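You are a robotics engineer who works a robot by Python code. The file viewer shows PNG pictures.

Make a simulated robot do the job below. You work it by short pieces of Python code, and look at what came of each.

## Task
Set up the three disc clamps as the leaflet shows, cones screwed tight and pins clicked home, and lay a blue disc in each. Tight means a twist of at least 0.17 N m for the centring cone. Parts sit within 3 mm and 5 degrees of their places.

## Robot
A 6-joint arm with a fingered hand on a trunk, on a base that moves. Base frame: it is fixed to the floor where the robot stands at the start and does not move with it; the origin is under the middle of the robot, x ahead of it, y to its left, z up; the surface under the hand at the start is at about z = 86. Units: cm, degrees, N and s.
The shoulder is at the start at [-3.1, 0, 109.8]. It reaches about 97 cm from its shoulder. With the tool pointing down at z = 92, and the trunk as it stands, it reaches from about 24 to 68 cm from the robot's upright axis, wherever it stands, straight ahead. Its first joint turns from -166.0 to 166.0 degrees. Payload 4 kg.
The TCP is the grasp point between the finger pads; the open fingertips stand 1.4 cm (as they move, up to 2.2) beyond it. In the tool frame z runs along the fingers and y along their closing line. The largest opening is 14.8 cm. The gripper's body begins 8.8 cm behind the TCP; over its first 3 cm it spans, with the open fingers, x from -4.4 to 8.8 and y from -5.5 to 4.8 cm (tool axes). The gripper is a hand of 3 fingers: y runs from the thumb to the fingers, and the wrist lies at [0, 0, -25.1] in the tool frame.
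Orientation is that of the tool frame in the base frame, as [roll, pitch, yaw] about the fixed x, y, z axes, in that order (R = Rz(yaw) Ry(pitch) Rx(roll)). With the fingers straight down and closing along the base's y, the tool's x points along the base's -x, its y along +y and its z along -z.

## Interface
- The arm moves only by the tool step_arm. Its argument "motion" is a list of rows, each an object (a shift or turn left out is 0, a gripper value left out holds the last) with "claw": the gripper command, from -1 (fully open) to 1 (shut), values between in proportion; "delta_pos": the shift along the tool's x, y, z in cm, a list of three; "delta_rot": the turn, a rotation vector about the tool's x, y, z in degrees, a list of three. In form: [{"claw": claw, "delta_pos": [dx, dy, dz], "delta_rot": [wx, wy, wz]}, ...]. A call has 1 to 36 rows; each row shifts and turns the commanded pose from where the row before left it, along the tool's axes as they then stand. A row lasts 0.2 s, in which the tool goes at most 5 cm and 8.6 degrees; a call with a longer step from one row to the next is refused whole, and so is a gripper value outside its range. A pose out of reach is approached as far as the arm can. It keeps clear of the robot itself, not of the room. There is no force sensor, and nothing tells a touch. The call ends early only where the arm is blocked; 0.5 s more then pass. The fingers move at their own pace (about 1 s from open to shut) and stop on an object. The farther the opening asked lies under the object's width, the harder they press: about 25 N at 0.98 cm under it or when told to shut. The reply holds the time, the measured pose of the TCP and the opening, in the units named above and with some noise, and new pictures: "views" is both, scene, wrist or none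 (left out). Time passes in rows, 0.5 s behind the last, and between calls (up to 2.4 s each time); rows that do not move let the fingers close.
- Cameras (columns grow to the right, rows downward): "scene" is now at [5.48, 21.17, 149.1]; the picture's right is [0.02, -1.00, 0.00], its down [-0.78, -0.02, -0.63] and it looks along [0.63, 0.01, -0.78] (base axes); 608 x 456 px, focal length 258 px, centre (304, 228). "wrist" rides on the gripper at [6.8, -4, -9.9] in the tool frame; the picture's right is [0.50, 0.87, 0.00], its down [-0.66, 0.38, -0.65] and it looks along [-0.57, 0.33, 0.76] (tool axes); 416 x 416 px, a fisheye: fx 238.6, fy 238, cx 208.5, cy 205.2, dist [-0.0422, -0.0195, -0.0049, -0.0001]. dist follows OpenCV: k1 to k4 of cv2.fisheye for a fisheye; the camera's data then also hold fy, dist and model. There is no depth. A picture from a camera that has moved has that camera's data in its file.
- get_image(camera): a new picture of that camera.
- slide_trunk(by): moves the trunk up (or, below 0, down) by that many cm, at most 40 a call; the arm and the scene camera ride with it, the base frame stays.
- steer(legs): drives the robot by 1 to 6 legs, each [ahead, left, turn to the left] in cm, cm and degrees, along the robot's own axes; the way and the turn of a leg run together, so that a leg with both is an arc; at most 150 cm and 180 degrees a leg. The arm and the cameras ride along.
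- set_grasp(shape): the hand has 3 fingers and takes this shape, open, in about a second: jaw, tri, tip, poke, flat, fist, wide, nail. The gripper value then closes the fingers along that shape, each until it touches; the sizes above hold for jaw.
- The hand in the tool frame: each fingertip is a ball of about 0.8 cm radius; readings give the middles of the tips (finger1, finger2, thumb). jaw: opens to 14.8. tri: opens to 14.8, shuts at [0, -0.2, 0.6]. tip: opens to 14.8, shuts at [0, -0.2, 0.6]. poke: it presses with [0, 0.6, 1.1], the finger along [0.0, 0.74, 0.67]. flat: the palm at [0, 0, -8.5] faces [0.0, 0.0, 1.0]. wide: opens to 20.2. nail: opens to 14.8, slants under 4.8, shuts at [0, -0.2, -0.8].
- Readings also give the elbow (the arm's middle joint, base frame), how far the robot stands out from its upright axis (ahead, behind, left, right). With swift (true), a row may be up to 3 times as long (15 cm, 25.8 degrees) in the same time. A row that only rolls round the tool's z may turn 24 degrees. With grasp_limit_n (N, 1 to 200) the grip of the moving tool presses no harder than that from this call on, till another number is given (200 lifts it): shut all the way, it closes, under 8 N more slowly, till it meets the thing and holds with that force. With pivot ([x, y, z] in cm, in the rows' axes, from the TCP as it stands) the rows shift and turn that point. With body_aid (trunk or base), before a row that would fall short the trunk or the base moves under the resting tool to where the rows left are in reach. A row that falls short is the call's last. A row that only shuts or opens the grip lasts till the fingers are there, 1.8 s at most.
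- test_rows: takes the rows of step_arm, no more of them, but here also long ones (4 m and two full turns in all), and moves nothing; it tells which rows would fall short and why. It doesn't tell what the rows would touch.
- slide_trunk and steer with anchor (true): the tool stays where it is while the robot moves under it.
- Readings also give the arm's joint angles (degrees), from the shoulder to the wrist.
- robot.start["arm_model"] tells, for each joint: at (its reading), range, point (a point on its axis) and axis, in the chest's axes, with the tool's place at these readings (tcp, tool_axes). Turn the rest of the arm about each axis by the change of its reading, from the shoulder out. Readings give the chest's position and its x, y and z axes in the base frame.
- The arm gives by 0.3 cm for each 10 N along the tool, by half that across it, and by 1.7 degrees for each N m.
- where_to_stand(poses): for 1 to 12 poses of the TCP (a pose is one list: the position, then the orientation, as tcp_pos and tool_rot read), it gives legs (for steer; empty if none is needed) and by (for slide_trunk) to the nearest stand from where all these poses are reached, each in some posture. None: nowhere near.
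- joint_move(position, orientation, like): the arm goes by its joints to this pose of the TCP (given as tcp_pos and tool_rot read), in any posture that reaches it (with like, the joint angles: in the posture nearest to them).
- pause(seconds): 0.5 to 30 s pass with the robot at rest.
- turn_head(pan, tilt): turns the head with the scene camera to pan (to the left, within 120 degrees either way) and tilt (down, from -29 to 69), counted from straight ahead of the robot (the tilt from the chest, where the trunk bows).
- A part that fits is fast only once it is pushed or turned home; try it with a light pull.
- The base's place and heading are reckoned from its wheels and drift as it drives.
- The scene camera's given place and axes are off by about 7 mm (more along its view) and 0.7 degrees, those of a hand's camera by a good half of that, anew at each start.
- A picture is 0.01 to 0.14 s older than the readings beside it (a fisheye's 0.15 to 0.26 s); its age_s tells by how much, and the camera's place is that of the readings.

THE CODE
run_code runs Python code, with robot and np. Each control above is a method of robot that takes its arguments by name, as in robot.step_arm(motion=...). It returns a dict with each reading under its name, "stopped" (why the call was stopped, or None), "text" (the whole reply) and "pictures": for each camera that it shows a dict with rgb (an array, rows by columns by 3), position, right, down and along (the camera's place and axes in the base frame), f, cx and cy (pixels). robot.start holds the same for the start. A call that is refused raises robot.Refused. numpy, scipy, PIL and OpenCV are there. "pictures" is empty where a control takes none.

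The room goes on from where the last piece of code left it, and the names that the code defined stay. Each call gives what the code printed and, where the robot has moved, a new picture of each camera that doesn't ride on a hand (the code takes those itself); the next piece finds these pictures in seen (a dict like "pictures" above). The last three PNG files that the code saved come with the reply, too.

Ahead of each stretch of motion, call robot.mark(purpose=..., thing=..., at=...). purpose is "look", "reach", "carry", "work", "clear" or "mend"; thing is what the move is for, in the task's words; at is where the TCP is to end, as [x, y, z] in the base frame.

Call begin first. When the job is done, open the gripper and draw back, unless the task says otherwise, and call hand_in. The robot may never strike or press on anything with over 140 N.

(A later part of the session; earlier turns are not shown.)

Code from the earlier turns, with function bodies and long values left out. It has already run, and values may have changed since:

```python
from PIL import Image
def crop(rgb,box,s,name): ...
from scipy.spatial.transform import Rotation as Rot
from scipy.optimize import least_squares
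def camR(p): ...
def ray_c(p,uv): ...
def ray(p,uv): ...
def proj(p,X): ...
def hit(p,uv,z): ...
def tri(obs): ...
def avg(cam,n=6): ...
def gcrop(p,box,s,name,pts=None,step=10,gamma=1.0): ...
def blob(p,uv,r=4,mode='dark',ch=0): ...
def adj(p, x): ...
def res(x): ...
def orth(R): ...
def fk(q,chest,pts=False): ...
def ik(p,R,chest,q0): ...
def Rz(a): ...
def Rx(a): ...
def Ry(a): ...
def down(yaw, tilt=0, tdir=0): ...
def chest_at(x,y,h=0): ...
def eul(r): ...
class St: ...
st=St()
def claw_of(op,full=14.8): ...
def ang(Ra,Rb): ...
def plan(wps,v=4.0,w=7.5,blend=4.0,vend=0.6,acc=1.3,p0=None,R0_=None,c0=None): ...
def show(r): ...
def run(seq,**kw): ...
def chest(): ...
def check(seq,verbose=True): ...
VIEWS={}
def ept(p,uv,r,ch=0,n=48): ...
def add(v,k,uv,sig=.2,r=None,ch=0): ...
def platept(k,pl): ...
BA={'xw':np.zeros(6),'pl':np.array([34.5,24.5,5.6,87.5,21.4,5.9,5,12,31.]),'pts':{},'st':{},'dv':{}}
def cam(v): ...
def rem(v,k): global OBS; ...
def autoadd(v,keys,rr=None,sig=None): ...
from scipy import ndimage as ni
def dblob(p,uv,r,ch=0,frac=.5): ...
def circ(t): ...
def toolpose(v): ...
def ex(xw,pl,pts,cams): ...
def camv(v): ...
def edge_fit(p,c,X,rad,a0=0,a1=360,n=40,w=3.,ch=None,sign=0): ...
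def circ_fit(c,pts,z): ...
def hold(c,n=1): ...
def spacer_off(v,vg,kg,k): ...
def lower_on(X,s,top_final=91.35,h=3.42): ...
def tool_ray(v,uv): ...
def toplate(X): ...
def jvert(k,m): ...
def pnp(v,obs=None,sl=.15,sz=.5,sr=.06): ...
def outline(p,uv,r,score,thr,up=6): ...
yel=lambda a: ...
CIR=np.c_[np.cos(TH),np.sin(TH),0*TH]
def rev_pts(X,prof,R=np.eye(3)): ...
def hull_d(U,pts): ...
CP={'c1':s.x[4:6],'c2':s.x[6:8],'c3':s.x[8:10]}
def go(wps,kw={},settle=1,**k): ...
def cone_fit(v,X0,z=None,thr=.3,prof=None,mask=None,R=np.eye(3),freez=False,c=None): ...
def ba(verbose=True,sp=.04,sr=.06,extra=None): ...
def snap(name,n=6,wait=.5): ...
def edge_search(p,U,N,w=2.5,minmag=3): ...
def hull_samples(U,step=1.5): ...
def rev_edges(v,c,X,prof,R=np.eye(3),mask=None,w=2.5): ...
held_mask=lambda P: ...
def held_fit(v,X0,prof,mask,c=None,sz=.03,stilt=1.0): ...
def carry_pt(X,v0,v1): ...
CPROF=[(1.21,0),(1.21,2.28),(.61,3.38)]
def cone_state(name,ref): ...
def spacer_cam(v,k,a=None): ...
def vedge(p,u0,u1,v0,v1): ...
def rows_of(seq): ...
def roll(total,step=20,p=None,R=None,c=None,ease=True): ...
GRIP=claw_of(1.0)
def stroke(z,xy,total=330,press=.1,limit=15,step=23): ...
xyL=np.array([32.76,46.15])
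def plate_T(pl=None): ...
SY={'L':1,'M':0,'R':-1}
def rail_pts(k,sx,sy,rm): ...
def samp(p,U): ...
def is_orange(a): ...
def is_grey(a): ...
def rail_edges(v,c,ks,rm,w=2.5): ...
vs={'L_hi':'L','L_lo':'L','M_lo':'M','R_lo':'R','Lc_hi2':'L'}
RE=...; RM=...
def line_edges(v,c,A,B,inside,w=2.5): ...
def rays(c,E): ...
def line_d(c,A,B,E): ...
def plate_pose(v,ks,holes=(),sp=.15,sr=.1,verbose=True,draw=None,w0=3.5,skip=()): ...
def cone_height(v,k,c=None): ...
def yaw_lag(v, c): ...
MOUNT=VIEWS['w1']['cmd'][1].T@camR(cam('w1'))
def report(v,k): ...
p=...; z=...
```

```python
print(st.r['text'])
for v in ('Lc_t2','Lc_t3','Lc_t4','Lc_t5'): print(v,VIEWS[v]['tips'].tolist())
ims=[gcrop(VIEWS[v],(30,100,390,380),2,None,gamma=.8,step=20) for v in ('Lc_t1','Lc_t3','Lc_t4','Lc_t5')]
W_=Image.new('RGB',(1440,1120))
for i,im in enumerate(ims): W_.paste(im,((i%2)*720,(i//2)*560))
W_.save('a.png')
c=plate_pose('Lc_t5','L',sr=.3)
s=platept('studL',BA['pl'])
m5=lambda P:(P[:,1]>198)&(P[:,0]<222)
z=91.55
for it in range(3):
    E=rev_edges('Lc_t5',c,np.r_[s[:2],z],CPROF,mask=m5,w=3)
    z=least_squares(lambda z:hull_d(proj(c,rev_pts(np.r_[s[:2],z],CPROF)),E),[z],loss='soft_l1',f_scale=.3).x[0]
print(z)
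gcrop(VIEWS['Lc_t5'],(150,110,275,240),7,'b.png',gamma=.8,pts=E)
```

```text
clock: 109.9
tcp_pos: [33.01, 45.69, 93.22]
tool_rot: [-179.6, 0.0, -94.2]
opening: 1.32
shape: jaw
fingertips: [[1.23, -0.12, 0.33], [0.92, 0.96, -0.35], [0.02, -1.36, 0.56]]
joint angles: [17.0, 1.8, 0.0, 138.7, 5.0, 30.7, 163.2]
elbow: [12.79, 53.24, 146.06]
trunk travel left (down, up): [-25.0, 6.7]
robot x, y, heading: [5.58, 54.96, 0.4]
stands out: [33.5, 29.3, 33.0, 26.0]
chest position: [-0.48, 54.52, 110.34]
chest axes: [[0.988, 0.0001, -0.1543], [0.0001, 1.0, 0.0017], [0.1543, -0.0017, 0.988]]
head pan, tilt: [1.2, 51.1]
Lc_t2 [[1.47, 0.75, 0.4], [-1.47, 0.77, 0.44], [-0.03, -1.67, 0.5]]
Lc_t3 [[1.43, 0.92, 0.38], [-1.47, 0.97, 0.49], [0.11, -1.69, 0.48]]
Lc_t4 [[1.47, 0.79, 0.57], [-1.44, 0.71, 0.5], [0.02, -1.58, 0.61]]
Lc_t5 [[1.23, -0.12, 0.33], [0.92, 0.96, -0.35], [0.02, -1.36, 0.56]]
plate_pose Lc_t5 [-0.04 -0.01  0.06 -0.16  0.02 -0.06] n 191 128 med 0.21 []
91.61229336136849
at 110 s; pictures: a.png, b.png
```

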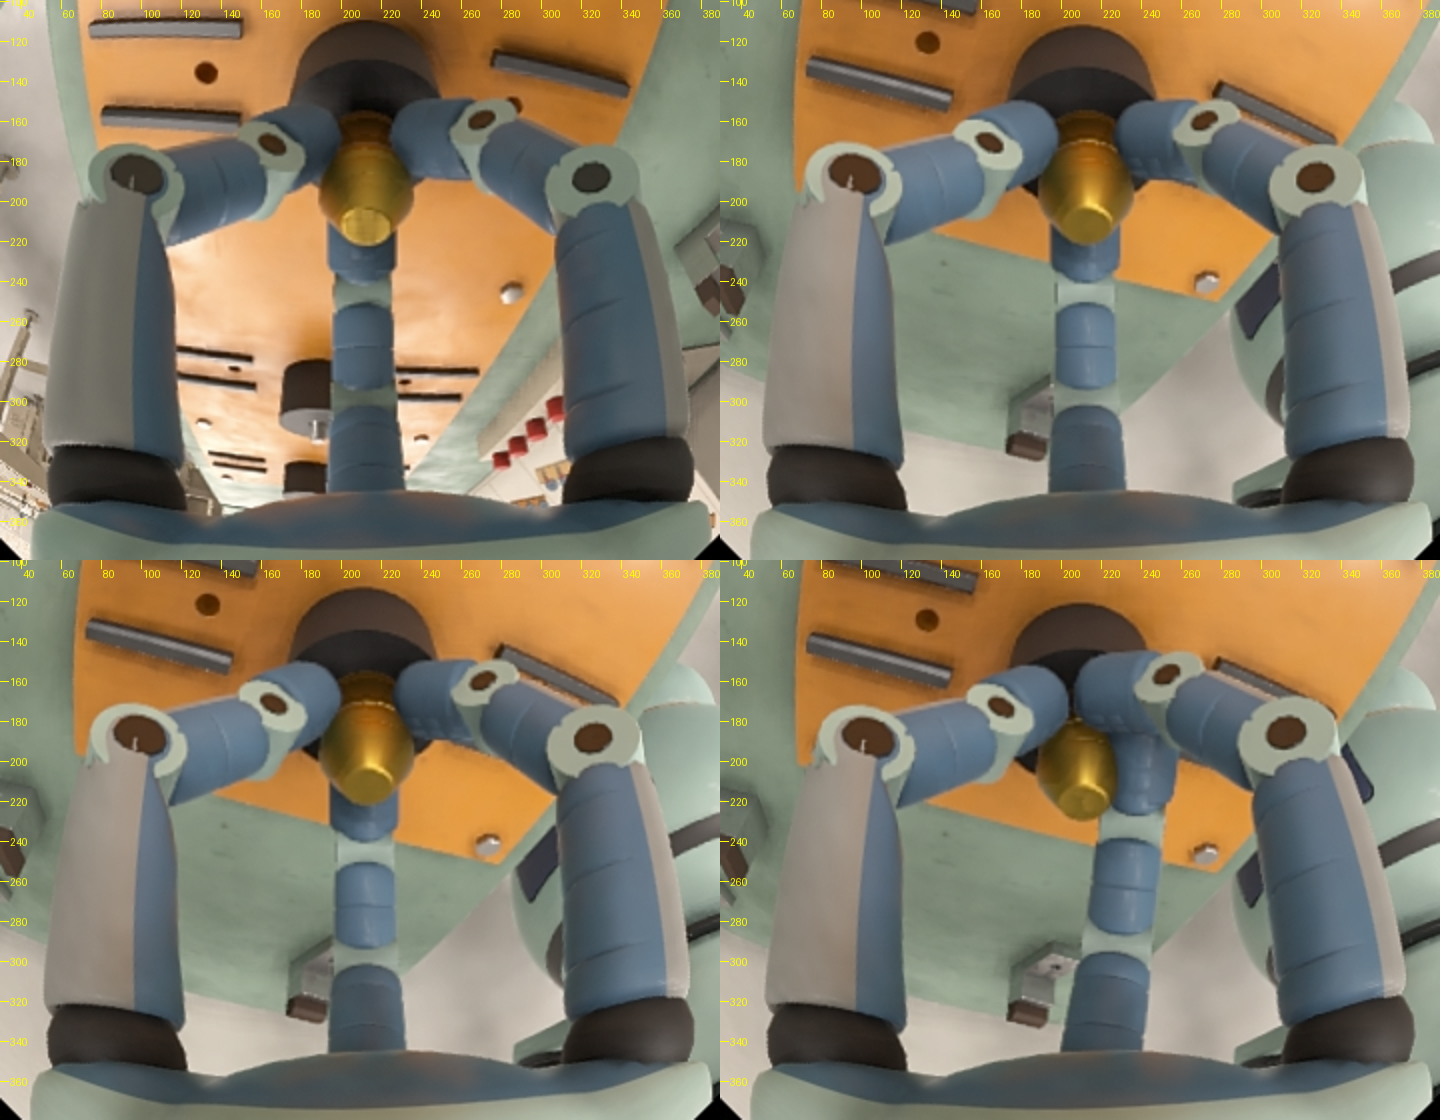

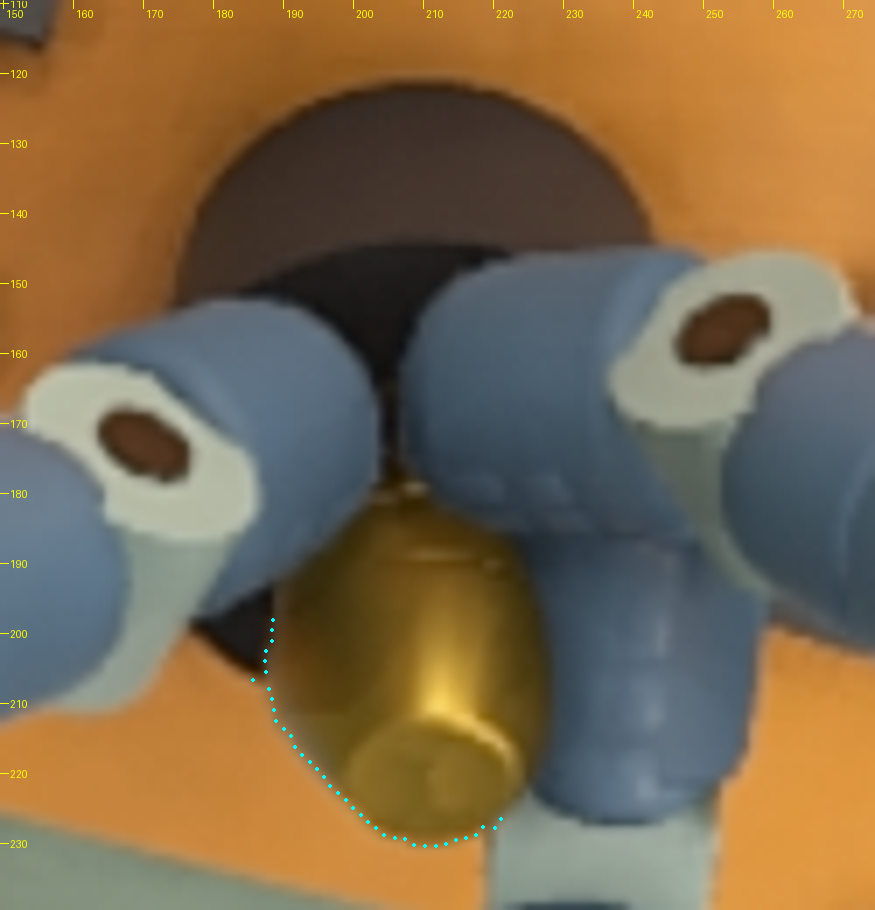

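```python
robot.mark(purpose='work',thing='centring cone 1',at=[32.72,46.2,93.5])
p1=np.r_[xyL,93.6];R=st.R.copy();LOOSE=claw_of(4.0)
r=run([(st.p.copy(),R,LOOSE),(p1,R,LOOSE)]+roll(-150,23,p=p1,R=R,c=LOOSE))
p=snap('Lc_o1');print(p['tips'].tolist())
c=plate_pose('Lc_o1','L',sr=.3);print('lag',yaw_lag('Lc_o1',c))
z=91.55
for it in range(3):
    E=rev_edges('Lc_o1',c,np.r_[s[:2],z],CPROF,w=3)
    z=least_squares(lambda z:hull_d(proj(c,rev_pts(np.r_[s[:2],z],CPROF)),E),[z],loss='soft_l1',f_scale=.3).x[0]
print(z)
gcrop(p,(150,100,275,240),8,'a.png',gamma=.55)
S3=avg('scene',6);gcrop(S3,(405,285,475,345),12,'b.png',gamma=.7)
```

```text
t 113.9 tcp [32.88, 46.28, 93.4] err [ 0.12  0.13 -0.2 ] roterr [ 0.14  0.03 -0.3 ] open 4.02 q [16.4, 1.4, 0.0, 138.7, 4.9, 31.4, 13.8] stopped None
[[2.38, 1.39, 0.53], [-2.44, 1.34, 0.68], [0.02, -2.77, 0.57]]
plate_pose Lc_o1 [-0.   -0.08  0.06  0.25 -0.14  0.02] n 150 160 med 0.19 []
lag -0.43814796702458036
91.66371306756005
at 114 s; pictures: scene, a.png, b.png
```

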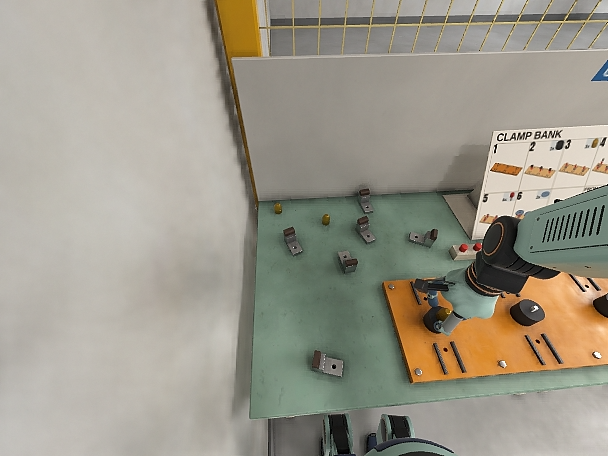

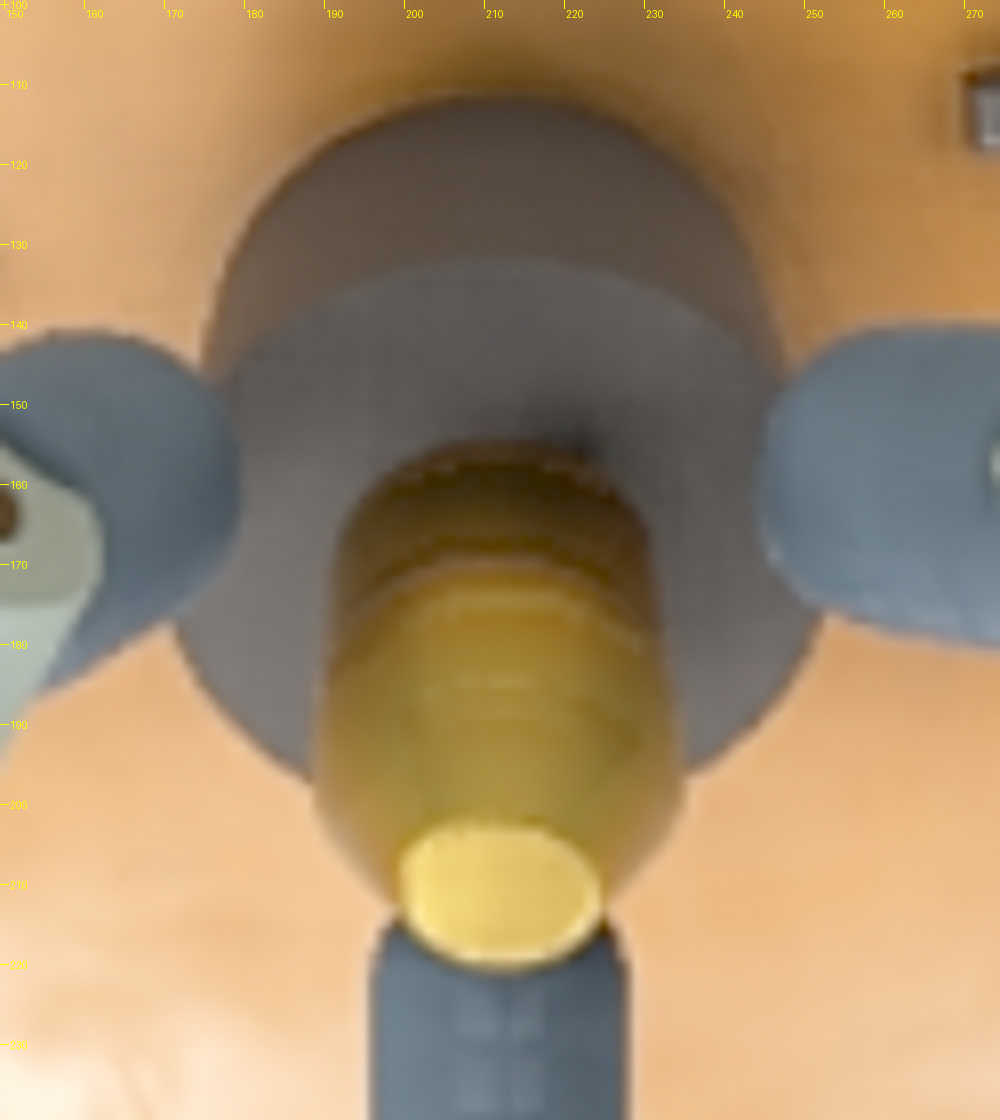

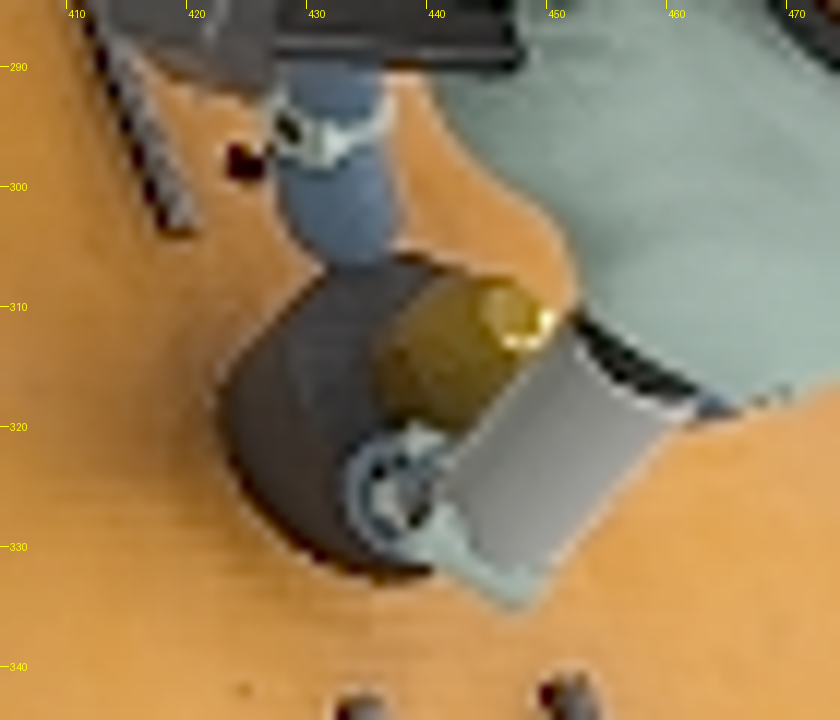

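```python
def spacer_fit(v,k,c):
    s=platept('stud'+k,BA['pl']);d=c['position']-s;az=np.degrees(np.arctan2(d[1],d[0]));x=np.r_[s[:2],91.5]
    def circ_edges(X,rad,a0,a1,w):
        th=np.radians(np.arange(a0,a1,3.));D=np.c_[np.cos(th),np.sin(th),0*th];P=proj(c,X+rad*D);T=np.gradient(P,axis=0);T/=np.linalg.norm(T,axis=1)[:,None]
        E,ok=edge_search(VIEWS[v],P,np.c_[T[:,1],-T[:,0]],w,minmag=1.);return E[ok]
    for it in range(3):
        Et=np.vstack([circ_edges(x,2.5,az-42,az+42,2.5),circ_edges(x,2.5,az+105,az+138,2.5),circ_edges(x,2.5,az-138,az-105,2.5)])
        Eb=circ_edges(np.r_[x[:2],88.0],2.5,az-55,az+55,2.5)
        def f(x): return np.r_[hull_d(proj(c,x+2.5*CIR),Et),hull_d(proj(c,np.r_[x[:2],88.0]+2.5*CIR),Eb)]
        q=least_squares(f,x,loss='soft_l1',f_scale=.3);x=q.x
    print(v,'spacer',x,'rel stud',x[:2]-s[:2],np.median(np.abs(q.fun)));return x,np.vstack([Et,Eb])
for v in ('L_up','Lc_hi2','Lc_t1','Lc_t3','Lc_o1'):
    c=plate_pose(v,'L',sr=.15,verbose=False,sp=.2);x,E=spacer_fit(v,'L',c)
c=plate_pose('Lc_o1','L',sr=.1)
xx=np.r_[s[:2],91.6]
for it in range(3):
    E2=rev_edges('Lc_o1',c,np.r_[s[:2],xx[2]],CPROF,w=3)
    xx[2]=least_squares(lambda z:hull_d(proj(c,rev_pts(np.r_[s[:2],z],CPROF)),E2),[xx[2]],loss='soft_l1',f_scale=.3).x[0]
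print(xx)
gcrop(VIEWS['Lc_o1'],(150,100,275,240),8,'a.png',gamma=.55,pts=np.vstack([E,E2]))
```

```text
L_up spacer [32.75 46.28 91.59] rel stud [0.03 0.08] 0.09220406635549594
Lc_hi2 spacer [32.74 46.31 91.58] rel stud [0.02 0.11] 0.14507996391273537
Lc_t1 spacer [32.74 46.27 91.67] rel stud [0.03 0.07] 0.17180419165325844
Lc_t3 spacer [32.76 46.31 91.6 ] rel stud [0.04 0.11] 0.13721991671983247
Lc_o1 spacer [32.74 46.27 91.62] rel stud [0.02 0.07] 0.12508095948146547
plate_pose Lc_o1 [-0.01 -0.06  0.05  0.2  -0.11  0.03] n 150 159 med 0.20 []
[32.71 46.2  91.66]
at 114 s; pictures: a.png
```

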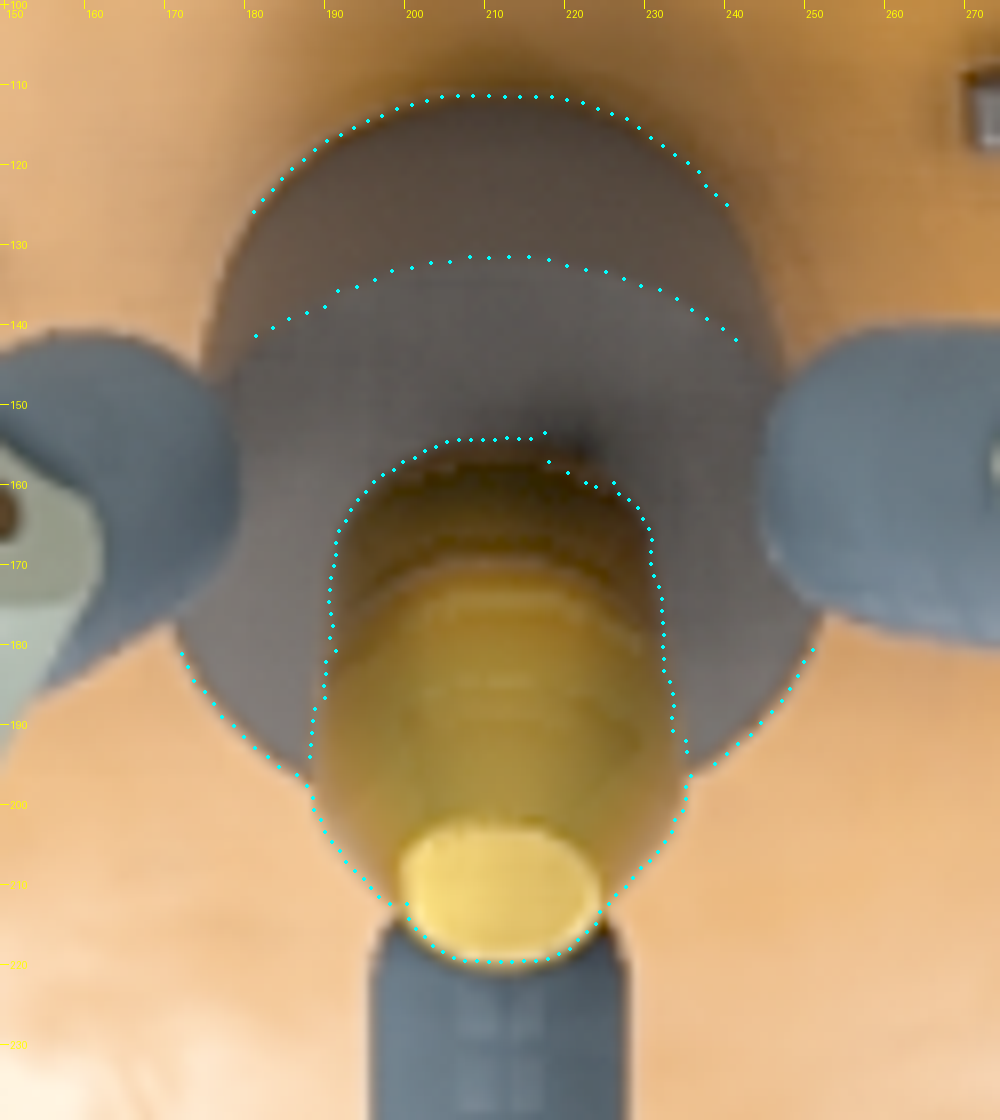

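```python
def tw_report(v,k):
    c=plate_pose(v,k,verbose=False,sr=.3,sp=.3);p=VIEWS[v];r=st.r
    e=np.degrees(Rot.from_matrix(p['R']@p['cmd'][1].T).as_rotvec())
    print(v,'lag pic %.2f'%yaw_lag(v,c),'read',e,'cam-cmd',p['cmd'][1].T@(c['position']-p['cmd'][0]),'open',r['opening'],'q7',r['joint angles'][6],'tips',p['tips'].tolist())
    return c
p1=np.array([32.70,46.12,93.65])
r=run([(p1,st.R,LOOSE),(p1,st.R,GRIP)],grasp_limit_n=15)
snap('Lw0');tw_report('Lw0','L')
ims=[gcrop(VIEWS['Lw0'],(140,130,290,270),4,None,gamma=.8,step=20)]
for i,a in enumerate((4,4,4)):
    r=run([(st.p,st.R@Rz(a),st.claw)]);snap('Lw%d'%(i+1));tw_report('Lw%d'%(i+1),'L')
    ims.append(gcrop(VIEWS['Lw%d'%(i+1)],(140,130,290,270),4,None,gamma=.8,step=20))
def sheet(ims,name,nc=2):
    w,h=ims[0].size;W_=Image.new('RGB',(w*nc,h*((len(ims)+nc-1)//nc)))
    for i,im in enumerate(ims): W_.paste(im,((i%nc)*w,(i//nc)*h))
    W_.save(name)
sheet(ims,'a.png')
```

```text
t 115.7 tcp [32.83, 46.23, 93.43] err [ 0.13  0.11 -0.22] roterr [ 0.14  0.03 -0.3 ] open 2.14 q [16.6, 1.3, 0.0, 138.7, 5.0, 31.4, 13.7] stopped None
Lw0 lag pic -0.50 read [-0.11 -0.17 -0.4 ] cam-cmd [ 6.47 -3.93 -9.73] open 2.18 q7 13.7 tips [[1.49, 0.9, 0.54], [-1.45, 0.88, 0.53], [0.04, -1.71, 0.53]]
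t 117.5 tcp [32.66, 46.21, 93.49] err [-0.04  0.09 -0.16] roterr [ 0.16 -0.12 -0.  ] open 2.18 q [16.6, 1.3, 0.0, 138.7, 4.9, 31.5, 17.4] stopped None
Lw1 lag pic -0.16 read [ 0.16 -0.12 -0.  ] cam-cmd [ 6.41 -3.96 -9.76] open 2.2 q7 17.4 tips [[1.4, 0.77, 0.55], [-1.4, 0.91, 0.51], [0.04, -1.71, 0.53]]
t 119.1 tcp [32.65, 46.18, 93.47] err [-0.05  0.06 -0.18] roterr [-0.07  0.07  0.2 ] open 2.2 q [16.6, 1.4, 0.0, 138.7, 4.9, 31.5, 21.3] stopped None
Lw2 lag pic -0.04 read [-0.07  0.07  0.2 ] cam-cmd [ 6.39 -3.94 -9.74] open 2.19 q7 21.2 tips [[1.57, 0.64, 0.37], [-1.4, 0.91, 0.51], [0.04, -1.71, 0.53]]
t 120.3 tcp [32.64, 46.16, 93.46] err [-0.06  0.04 -0.19] roterr [-0.07 -0.07  0.3 ] open 2.21 q [16.7, 1.4, 0.0, 138.7, 4.9, 31.5, 25.2] stopped None
Lw3 lag pic 0.03 read [-0.07 -0.07  0.3 ] cam-cmd [ 6.37 -3.93 -9.74] open 2.18 q7 25.1 tips [[1.57, 0.64, 0.37], [-1.3, 0.91, 0.51], [0.04, -1.71, 0.53]]
at 121 s; pictures: scene, a.png
```

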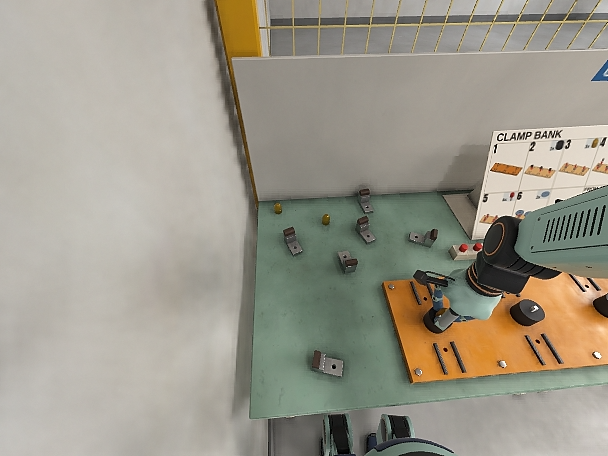

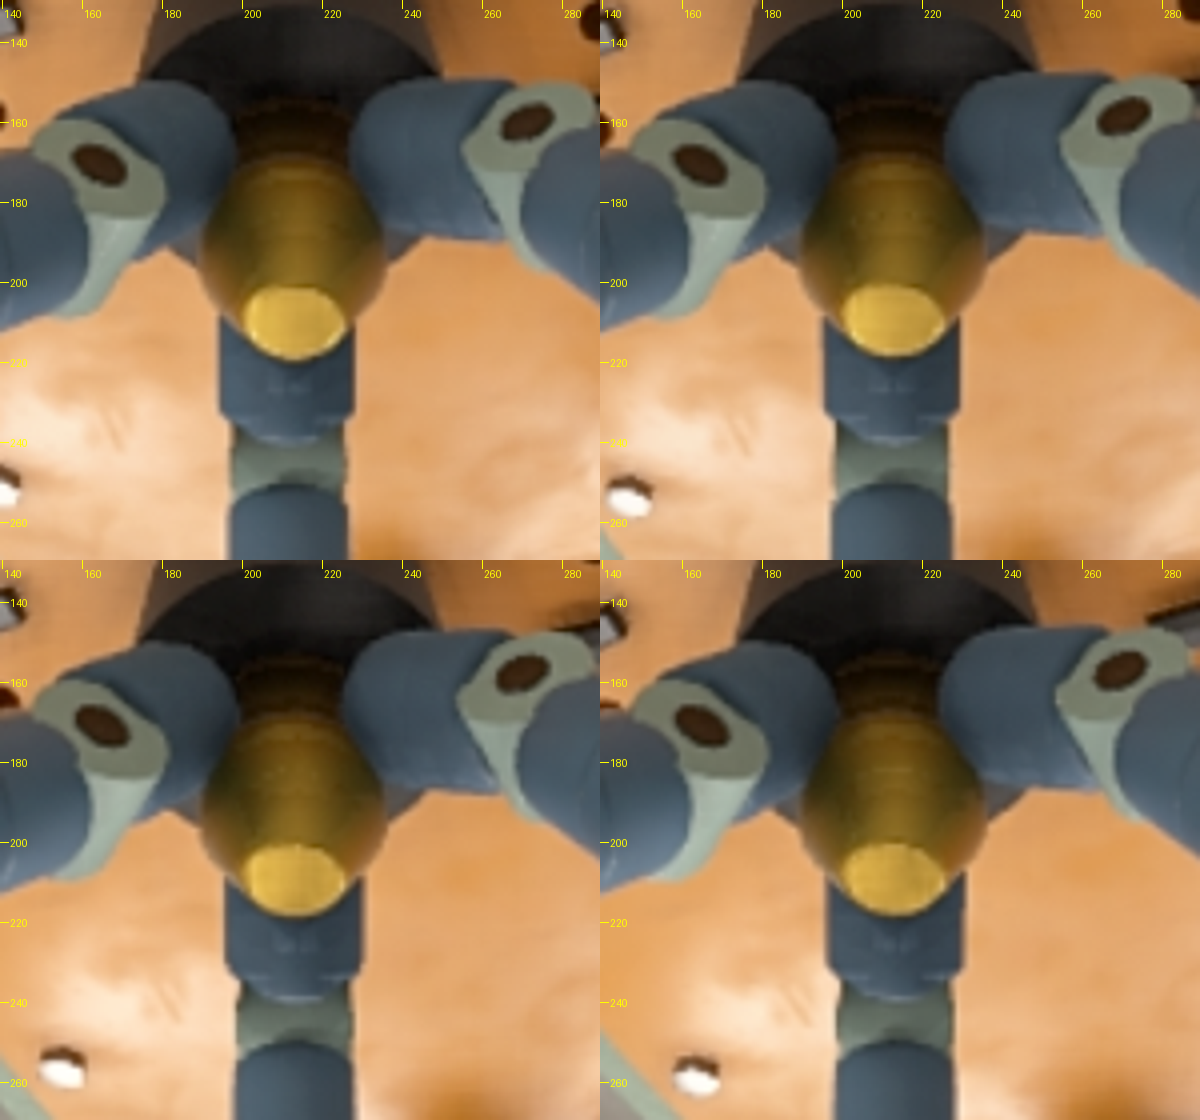

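```python
ims=[]
for i,a in ((4,6),(5,6)):
    r=run([(st.p,st.R@Rz(a),st.claw)]);snap('Lw%d'%i);tw_report('Lw%d'%i,'L')
    ims.append(gcrop(VIEWS['Lw%d'%i],(140,130,290,270),4,None,gamma=.8,step=20))
sheet(ims,'a.png')
for v in ('Lc_t1','Lc_t2','Lc_t3','Lc_t4'):
    c=plate_pose(v,'L',verbose=False,sr=.3,sp=.3);print(v,yaw_lag(v,c))
```

```text
t 121.3 tcp [32.65, 46.2, 93.46] err [-0.05  0.08 -0.19] roterr [0.08 0.06 0.2 ] open 2.18 q [16.6, 1.4, 0.0, 138.7, 4.8, 31.5, 31.2] stopped None
Lw4 lag pic 0.10 read [0.08 0.06 0.2 ] cam-cmd [ 6.38 -3.97 -9.73] open 2.18 q7 31.2 tips [[1.64, 0.52, 0.59], [-1.37, 0.93, 0.51], [0.04, -1.71, 0.53]]
t 122.5 tcp [32.63, 46.21, 93.49] err [-0.07  0.09 -0.16] roterr [-0.02  0.22  0.5 ] open 2.12 q [16.5, 1.4, 0.0, 138.7, 4.7, 31.6, 37.2] stopped None
Lw5 lag pic 0.25 read [-0.02  0.22  0.6 ] cam-cmd [ 6.37 -4.05 -9.74] open 2.06 q7 37.2 tips [[1.64, 0.52, 0.59], [-1.37, 0.93, 0.51], [0.04, -1.71, 0.53]]
Lc_t1 -0.28170395023523215
Lc_t2 -0.11862355350025548
Lc_t3 -0.08673832656576945
Lc_t4 -0.10507787398377356
at 123 s; pictures: scene, a.png
```

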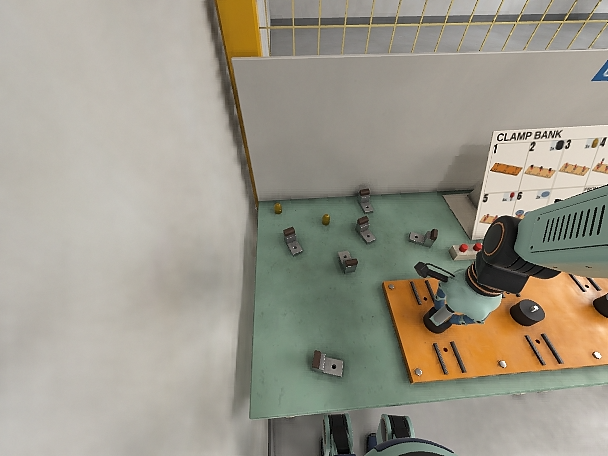

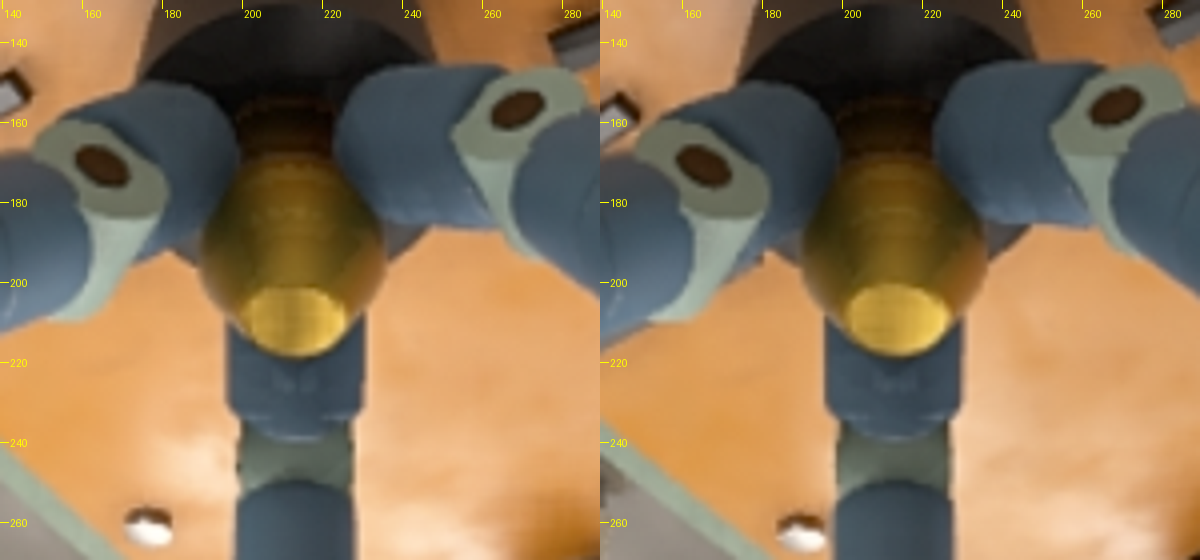

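```python
ims=[]
r=run([(st.p,st.R,st.claw),(st.p,st.R@Rz(5),st.claw),(st.p,st.R@Rz(10),st.claw)],grasp_limit_n=24);snap('Lw6');tw_report('Lw6','L')
gcrop(VIEWS['Lw6'],(140,130,290,270),5,'a.png',gamma=.8,step=20);
```

```text
t 124.1 tcp [32.9, 46.7, 93.53] err [ 0.2   0.58 -0.12] roterr [-0.02 -0.22  0.1 ] open 1.94 q [16.0, 1.2, 0.0, 138.9, 4.9, 31.2, 47.8] stopped None
Lw6 lag pic -0.26 read [-0.06 -0.13 -0.3 ] cam-cmd [ 6.66 -4.41 -9.76] open 1.92 q7 48.2 tips [[1.42, 0.8, 0.53], [-0.97, -1.05, -0.32], [0.0, -1.2, 0.25]]
at 125 s; pictures: scene, a.png
```

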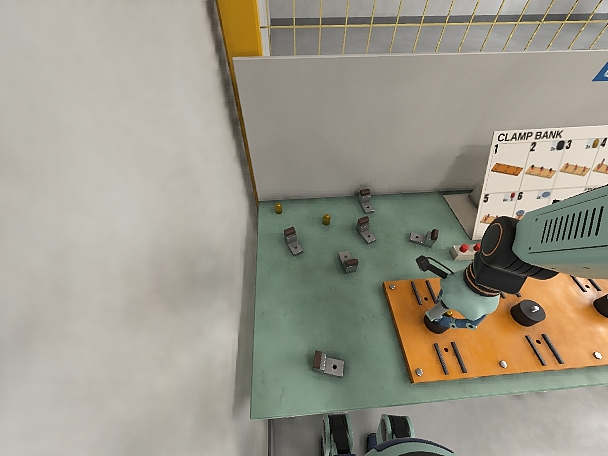

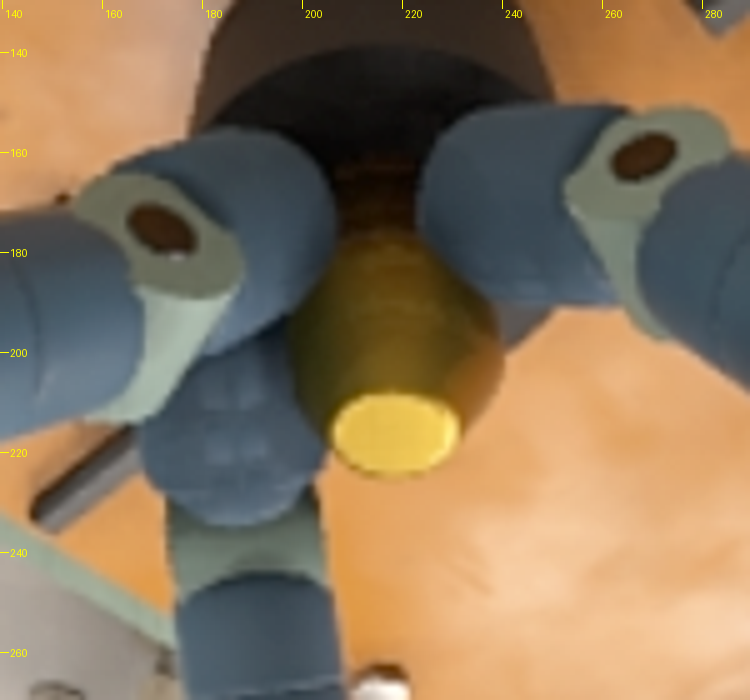

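```python
robot.mark(purpose='mend',thing='centring cone 1',at=[32.7,46.2,93.5])
R=st.R.copy();p1=st.p.copy();R2=R@Rz(-30)
r=run([(p1,R,LOOSE),(p1,R@Rz(-15),LOOSE),(p1,R2,LOOSE),(p1,R2@Rz(2),LOOSE),(p1,R2@Rz(4),LOOSE)],grasp_limit_n=15)
snap('Lx0');tw_report('Lx0','L')
r=run([(p1,st.R,GRIP)],grasp_limit_n=15)
r=run(roll(16,5,ease=False))
snap('Lx1');tw_report('Lx1','L')
gcrop(VIEWS['Lx1'],(140,130,290,270),5,'a.png',gamma=.8,step=20);
```

```text
t 127.8 tcp [32.81, 46.27, 93.57] err [ 0.11  0.15 -0.08] roterr [ 0.01 -0.14 -0.1 ] open 4.16 q [16.6, 1.2, 0.0, 138.8, 5.0, 31.5, 21.5] stopped None
Lx0 lag pic -0.29 read [-0.06 -0.22 -0.1 ] cam-cmd [ 6.35 -4.04 -9.83] open 4.16 q7 21.5 tips [[2.5, 1.37, 0.55], [-2.36, 1.36, 0.55], [0.05, -2.85, 0.63]]
t 129.5 tcp [32.57, 46.25, 93.5] err [-0.13  0.13 -0.15] roterr [ 0.01 -0.14 -0.2 ] open 1.88 q [16.6, 1.3, 0.0, 138.8, 5.0, 31.4, 21.5] stopped None
t 130.8 tcp [32.54, 46.21, 93.48] err [-0.16  0.09 -0.17] roterr [-0.11  0.17 -0.1 ] open 1.89 q [16.4, 1.4, 0.0, 138.7, 4.5, 31.6, 38.0] stopped None
Lx1 lag pic -0.22 read [-0.19  0.12  0.  ] cam-cmd [ 6.38 -4.02 -9.71] open 1.88 q7 38.1 tips [[1.62, 0.6, 0.59], [-1.29, 0.97, 0.47], [-0.03, -1.56, 0.57]]
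at 131 s; pictures: scene, a.png
```

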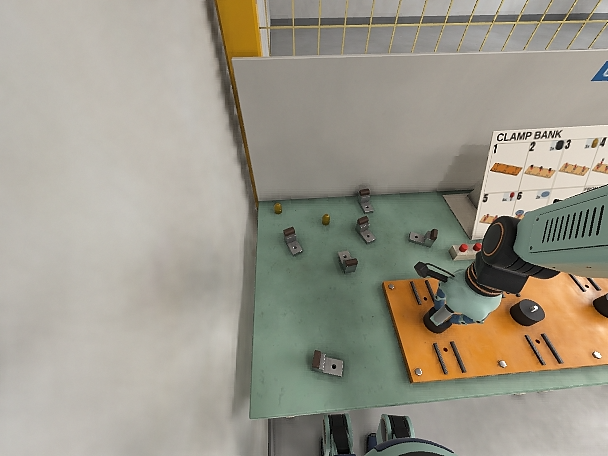

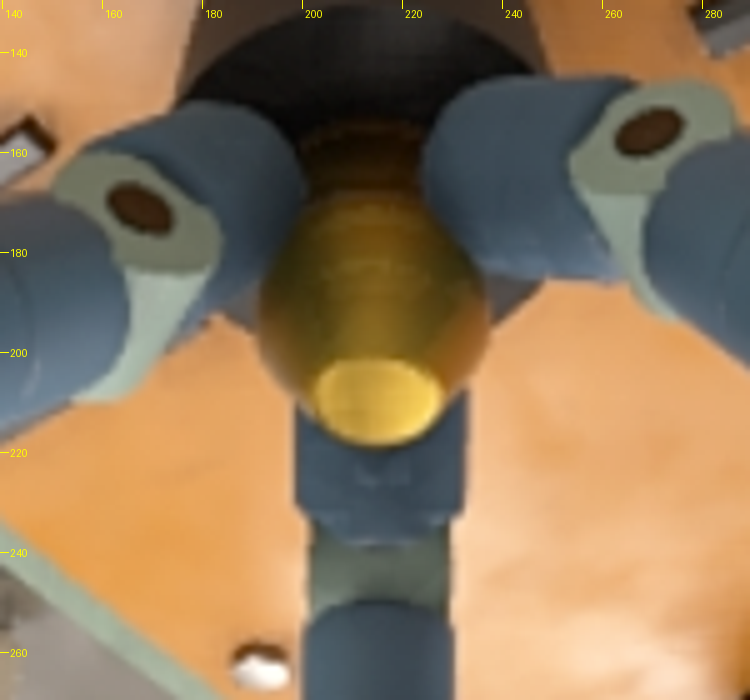

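```python
def uedges(p,v0,v1,u0,u1):
    g=p['rgb'][v0:v1,u0:u1].astype(float).mean(0);d=np.linalg.norm(np.diff(g,axis=0),axis=1);i=np.argmax(d);k=slice(max(i-2,0),i+3);return u0+.5+(np.arange(len(d))[k]*d[k]).sum()/d[k].sum()
def fingers(v):
    p=VIEWS[v];g=p['rgb'].astype(float).mean(2);gs=ni.gaussian_filter(g,3)
    def cap(u0,u1,v0,v1):
        i=np.unravel_index(np.argmin((gs-ni.gaussian_filter(g,7))[v0:v1,u0:u1]),(v1-v0,u1-u0));return dblob(p,(u0+i[1],v0+i[0]),10,ch=1)
    a=cap(158,176,164,180);b=cap(258,280,150,168);f2=(uedges(p,262,285,188,208)+uedges(p,262,285,216,238))/2
    print(v,'thumb',a,'f1',b,'f2 u %.2f'%f2,'capdist %.1f'%(b[0]-a[0]),'cone u %.2f'%((uedges(p,196,202,184,196)+uedges(p,196,202,229,242))/2))
for v in ('c1_grasp','Lc_hi2','Lc_on3','Lc_t1','Lc_t2','Lc_t3','Lc_t4','Lw0','Lw1','Lw2','Lw3','Lw4','Lw5','Lx1'): fingers(v)
```

```text
c1_grasp thumb [165.16 170.96] f1 [270.6  159.86] f2 u 211.26 capdist 105.4 cone u 212.39
Lc_hi2 thumb [165.82 171.7 ] f1 [270.54 159.52] f2 u 212.25 capdist 104.7 cone u 213.09
Lc_on3 thumb [165.92 171.67] f1 [270.32 159.14] f2 u 211.50 capdist 104.4 cone u 212.76
Lc_t1 thumb [165.75 171.73] f1 [270.27 159.43] f2 u 210.80 capdist 104.5 cone u 212.67
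Lc_t2 thumb [163.64 170.74] f1 [271.03 160.2 ] f2 u 212.01 capdist 107.4 cone u 211.99
Lc_t3 thumb [164.45 170.87] f1 [271.59 159.9 ] f2 u 212.40 capdist 107.1 cone u 211.44
Lc_t4 thumb [166.43 171.5 ] f1 [270.89 159.89] f2 u 212.01 capdist 104.5 cone u 212.49
Lw0 thumb [164.6  170.72] f1 [271.33 160.19] f2 u 211.54 capdist 106.7 cone u 212.70
Lw1 thumb [164.72 170.81] f1 [270.5  158.67] f2 u 212.48 capdist 105.8 cone u 212.52
Lw2 thumb [165.1  171.13] f1 [270.01 158.  ] f2 u 213.04 capdist 104.9 cone u 212.77
Lw3 thumb [165.06 171.13] f1 [269.64 157.26] f2 u 213.16 capdist 104.6 cone u 212.59
Lw4 thumb [165.14 171.17] f1 [268.75 157.03] f2 u 213.34 capdist 103.6 cone u 212.47
Lw5 thumb [165.55 171.16] f1 [268.54 156.22] f2 u 213.01 capdist 103.0 cone u 212.93
Lx1 thumb [167.64 171.37] f1 [269.36 156.04] f2 u 214.98 capdist 101.7 cone u 213.97
at 131 s; pictures: none, as the robot has not moved
```

```python
r=run([(st.p,st.R,st.claw)]*2,grasp_limit_n=10);snap('Lx2');tw_report('Lx2','L');fingers('Lx2')
r=run(roll(8,4,ease=False));snap('Lx3');tw_report('Lx3','L');fingers('Lx3')
gcrop(VIEWS['Lx3'],(140,130,290,270),5,'a.png',gamma=.8,step=20);
```

```text
t 132.2 tcp [32.6, 46.22, 93.5] err [-0.1   0.1  -0.15] roterr [-0.28  0.06  0.2 ] open 1.91 q [16.3, 1.4, 0.0, 138.7, 4.3, 31.5, 38.0] stopped None
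Lx2 lag pic 0.03 read [-0.28  0.06  0.2 ] cam-cmd [ 6.44 -4.05 -9.72] open 1.99 q7 37.9 tips [[1.57, 0.77, 0.51], [-1.45, 0.83, 0.49], [0.05, -1.74, 0.64]]
Lx2 thumb [166.78 170.93] f1 [270.68 159.31] f2 u 211.95 capdist 103.9 cone u 213.17
t 133.6 tcp [32.66, 46.28, 93.47] err [-0.04  0.16 -0.18] roterr [-0.12  0.27  0.2 ] open 1.99 q [16.3, 1.4, 0.0, 138.7, 4.4, 31.7, 46.0] stopped None
Lx3 lag pic -0.02 read [-0.12  0.27  0.2 ] cam-cmd [ 6.45 -4.13 -9.71] open 1.85 q7 46.0 tips [[1.54, 0.93, 0.47], [-1.53, 0.35, 0.51], [-0.02, -1.53, 0.58]]
Lx3 thumb [167.86 171.97] f1 [271.72 158.49] f2 u 206.16 capdist 103.9 cone u 213.55
at 134 s; pictures: scene, a.png
```

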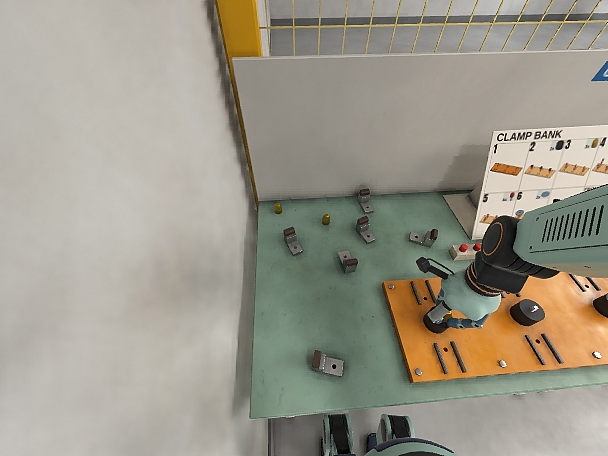

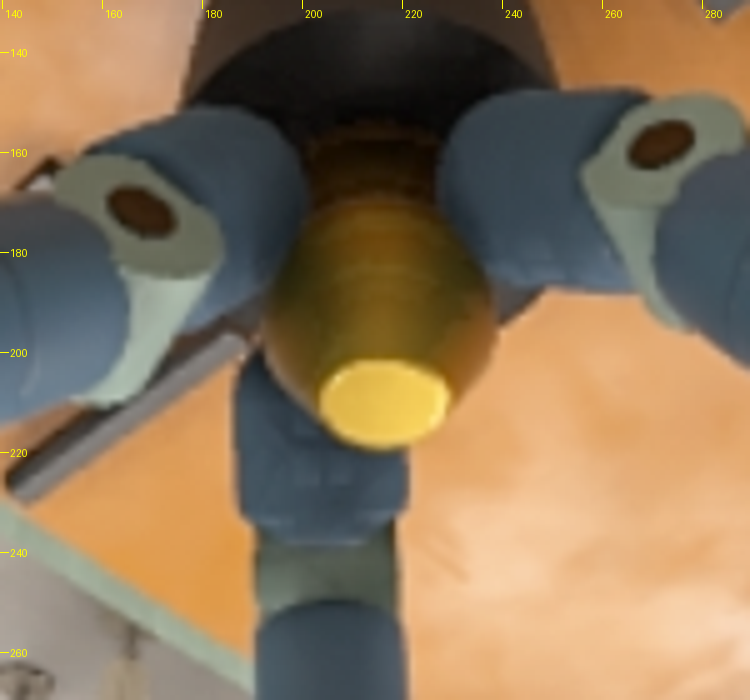

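```python
p0=st.p.copy()
robot.mark(purpose='clear',thing='centring cone 1',at=[p0[0],p0[1],99])
r=run(hold(claw_of(4.2)))
c2=CP['c2']
robot.mark(purpose='reach',thing='centring cone 2',at=[c2[0],c2[1],88.1])
r=go([(p0+[0,0,6.5],st.R@Rz(-8),None),((c2[0]-1,c2[1]-1,99),down(-64),None),((c2[0],c2[1],93.5),down(-60),claw_of(3.9))],blend=4,v=4.5,w=8,settle=0)
p=snap('c2_pre')
def table_cone(v,xy,z=86.15):
    c=cam(v);x=np.array(xy,float)
    for it in range(4):
        E=rev_edges(v,c,np.r_[x,z],CPROF,w=5 if it==0 else 2)
        q=least_squares(lambda x:hull_d(proj(c,rev_pts(np.r_[x,z],CPROF)),E),x,loss='soft_l1',f_scale=.3);x=q.x
    print(v,x,'med %.2f'%np.median(np.abs(q.fun)));return x,E
c2,E=table_cone('c2_pre',c2)
gcrop(p,(0,0,416,416),3,'a.png',step=20,gamma=.8,pts=E)
```

```text
t 135.4 tcp [32.79, 46.16, 93.5] err [ 0.09  0.04 -0.15] roterr [-0.17  0.14  0.1 ] open 4.35 q [16.4, 1.4, 0.0, 138.5, 4.3, 31.8, 46.1] stopped None
rows 17 maxerr 0.00 qmin [-14.55  -5.7    0.    67.51  -2.5   33.98 -14.47] qmax [ 16.84  41.37   0.   138.04   4.53  65.73  44.29] qend [-14.55  41.37   0.    67.51  -2.5   62.55 -14.47]
t 139.2 tcp [64.16, 69.95, 93.42] err [ 0.13 -0.1  -0.08] roterr [-0.17 -0.1  -0.3 ] open 3.92 q [-14.5, 41.4, 0.0, 67.5, -2.6, 62.4, -14.2] stopped None
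c2_pre [63.93 69.97] med 0.55
at 140 s; pictures: scene, a.png
```

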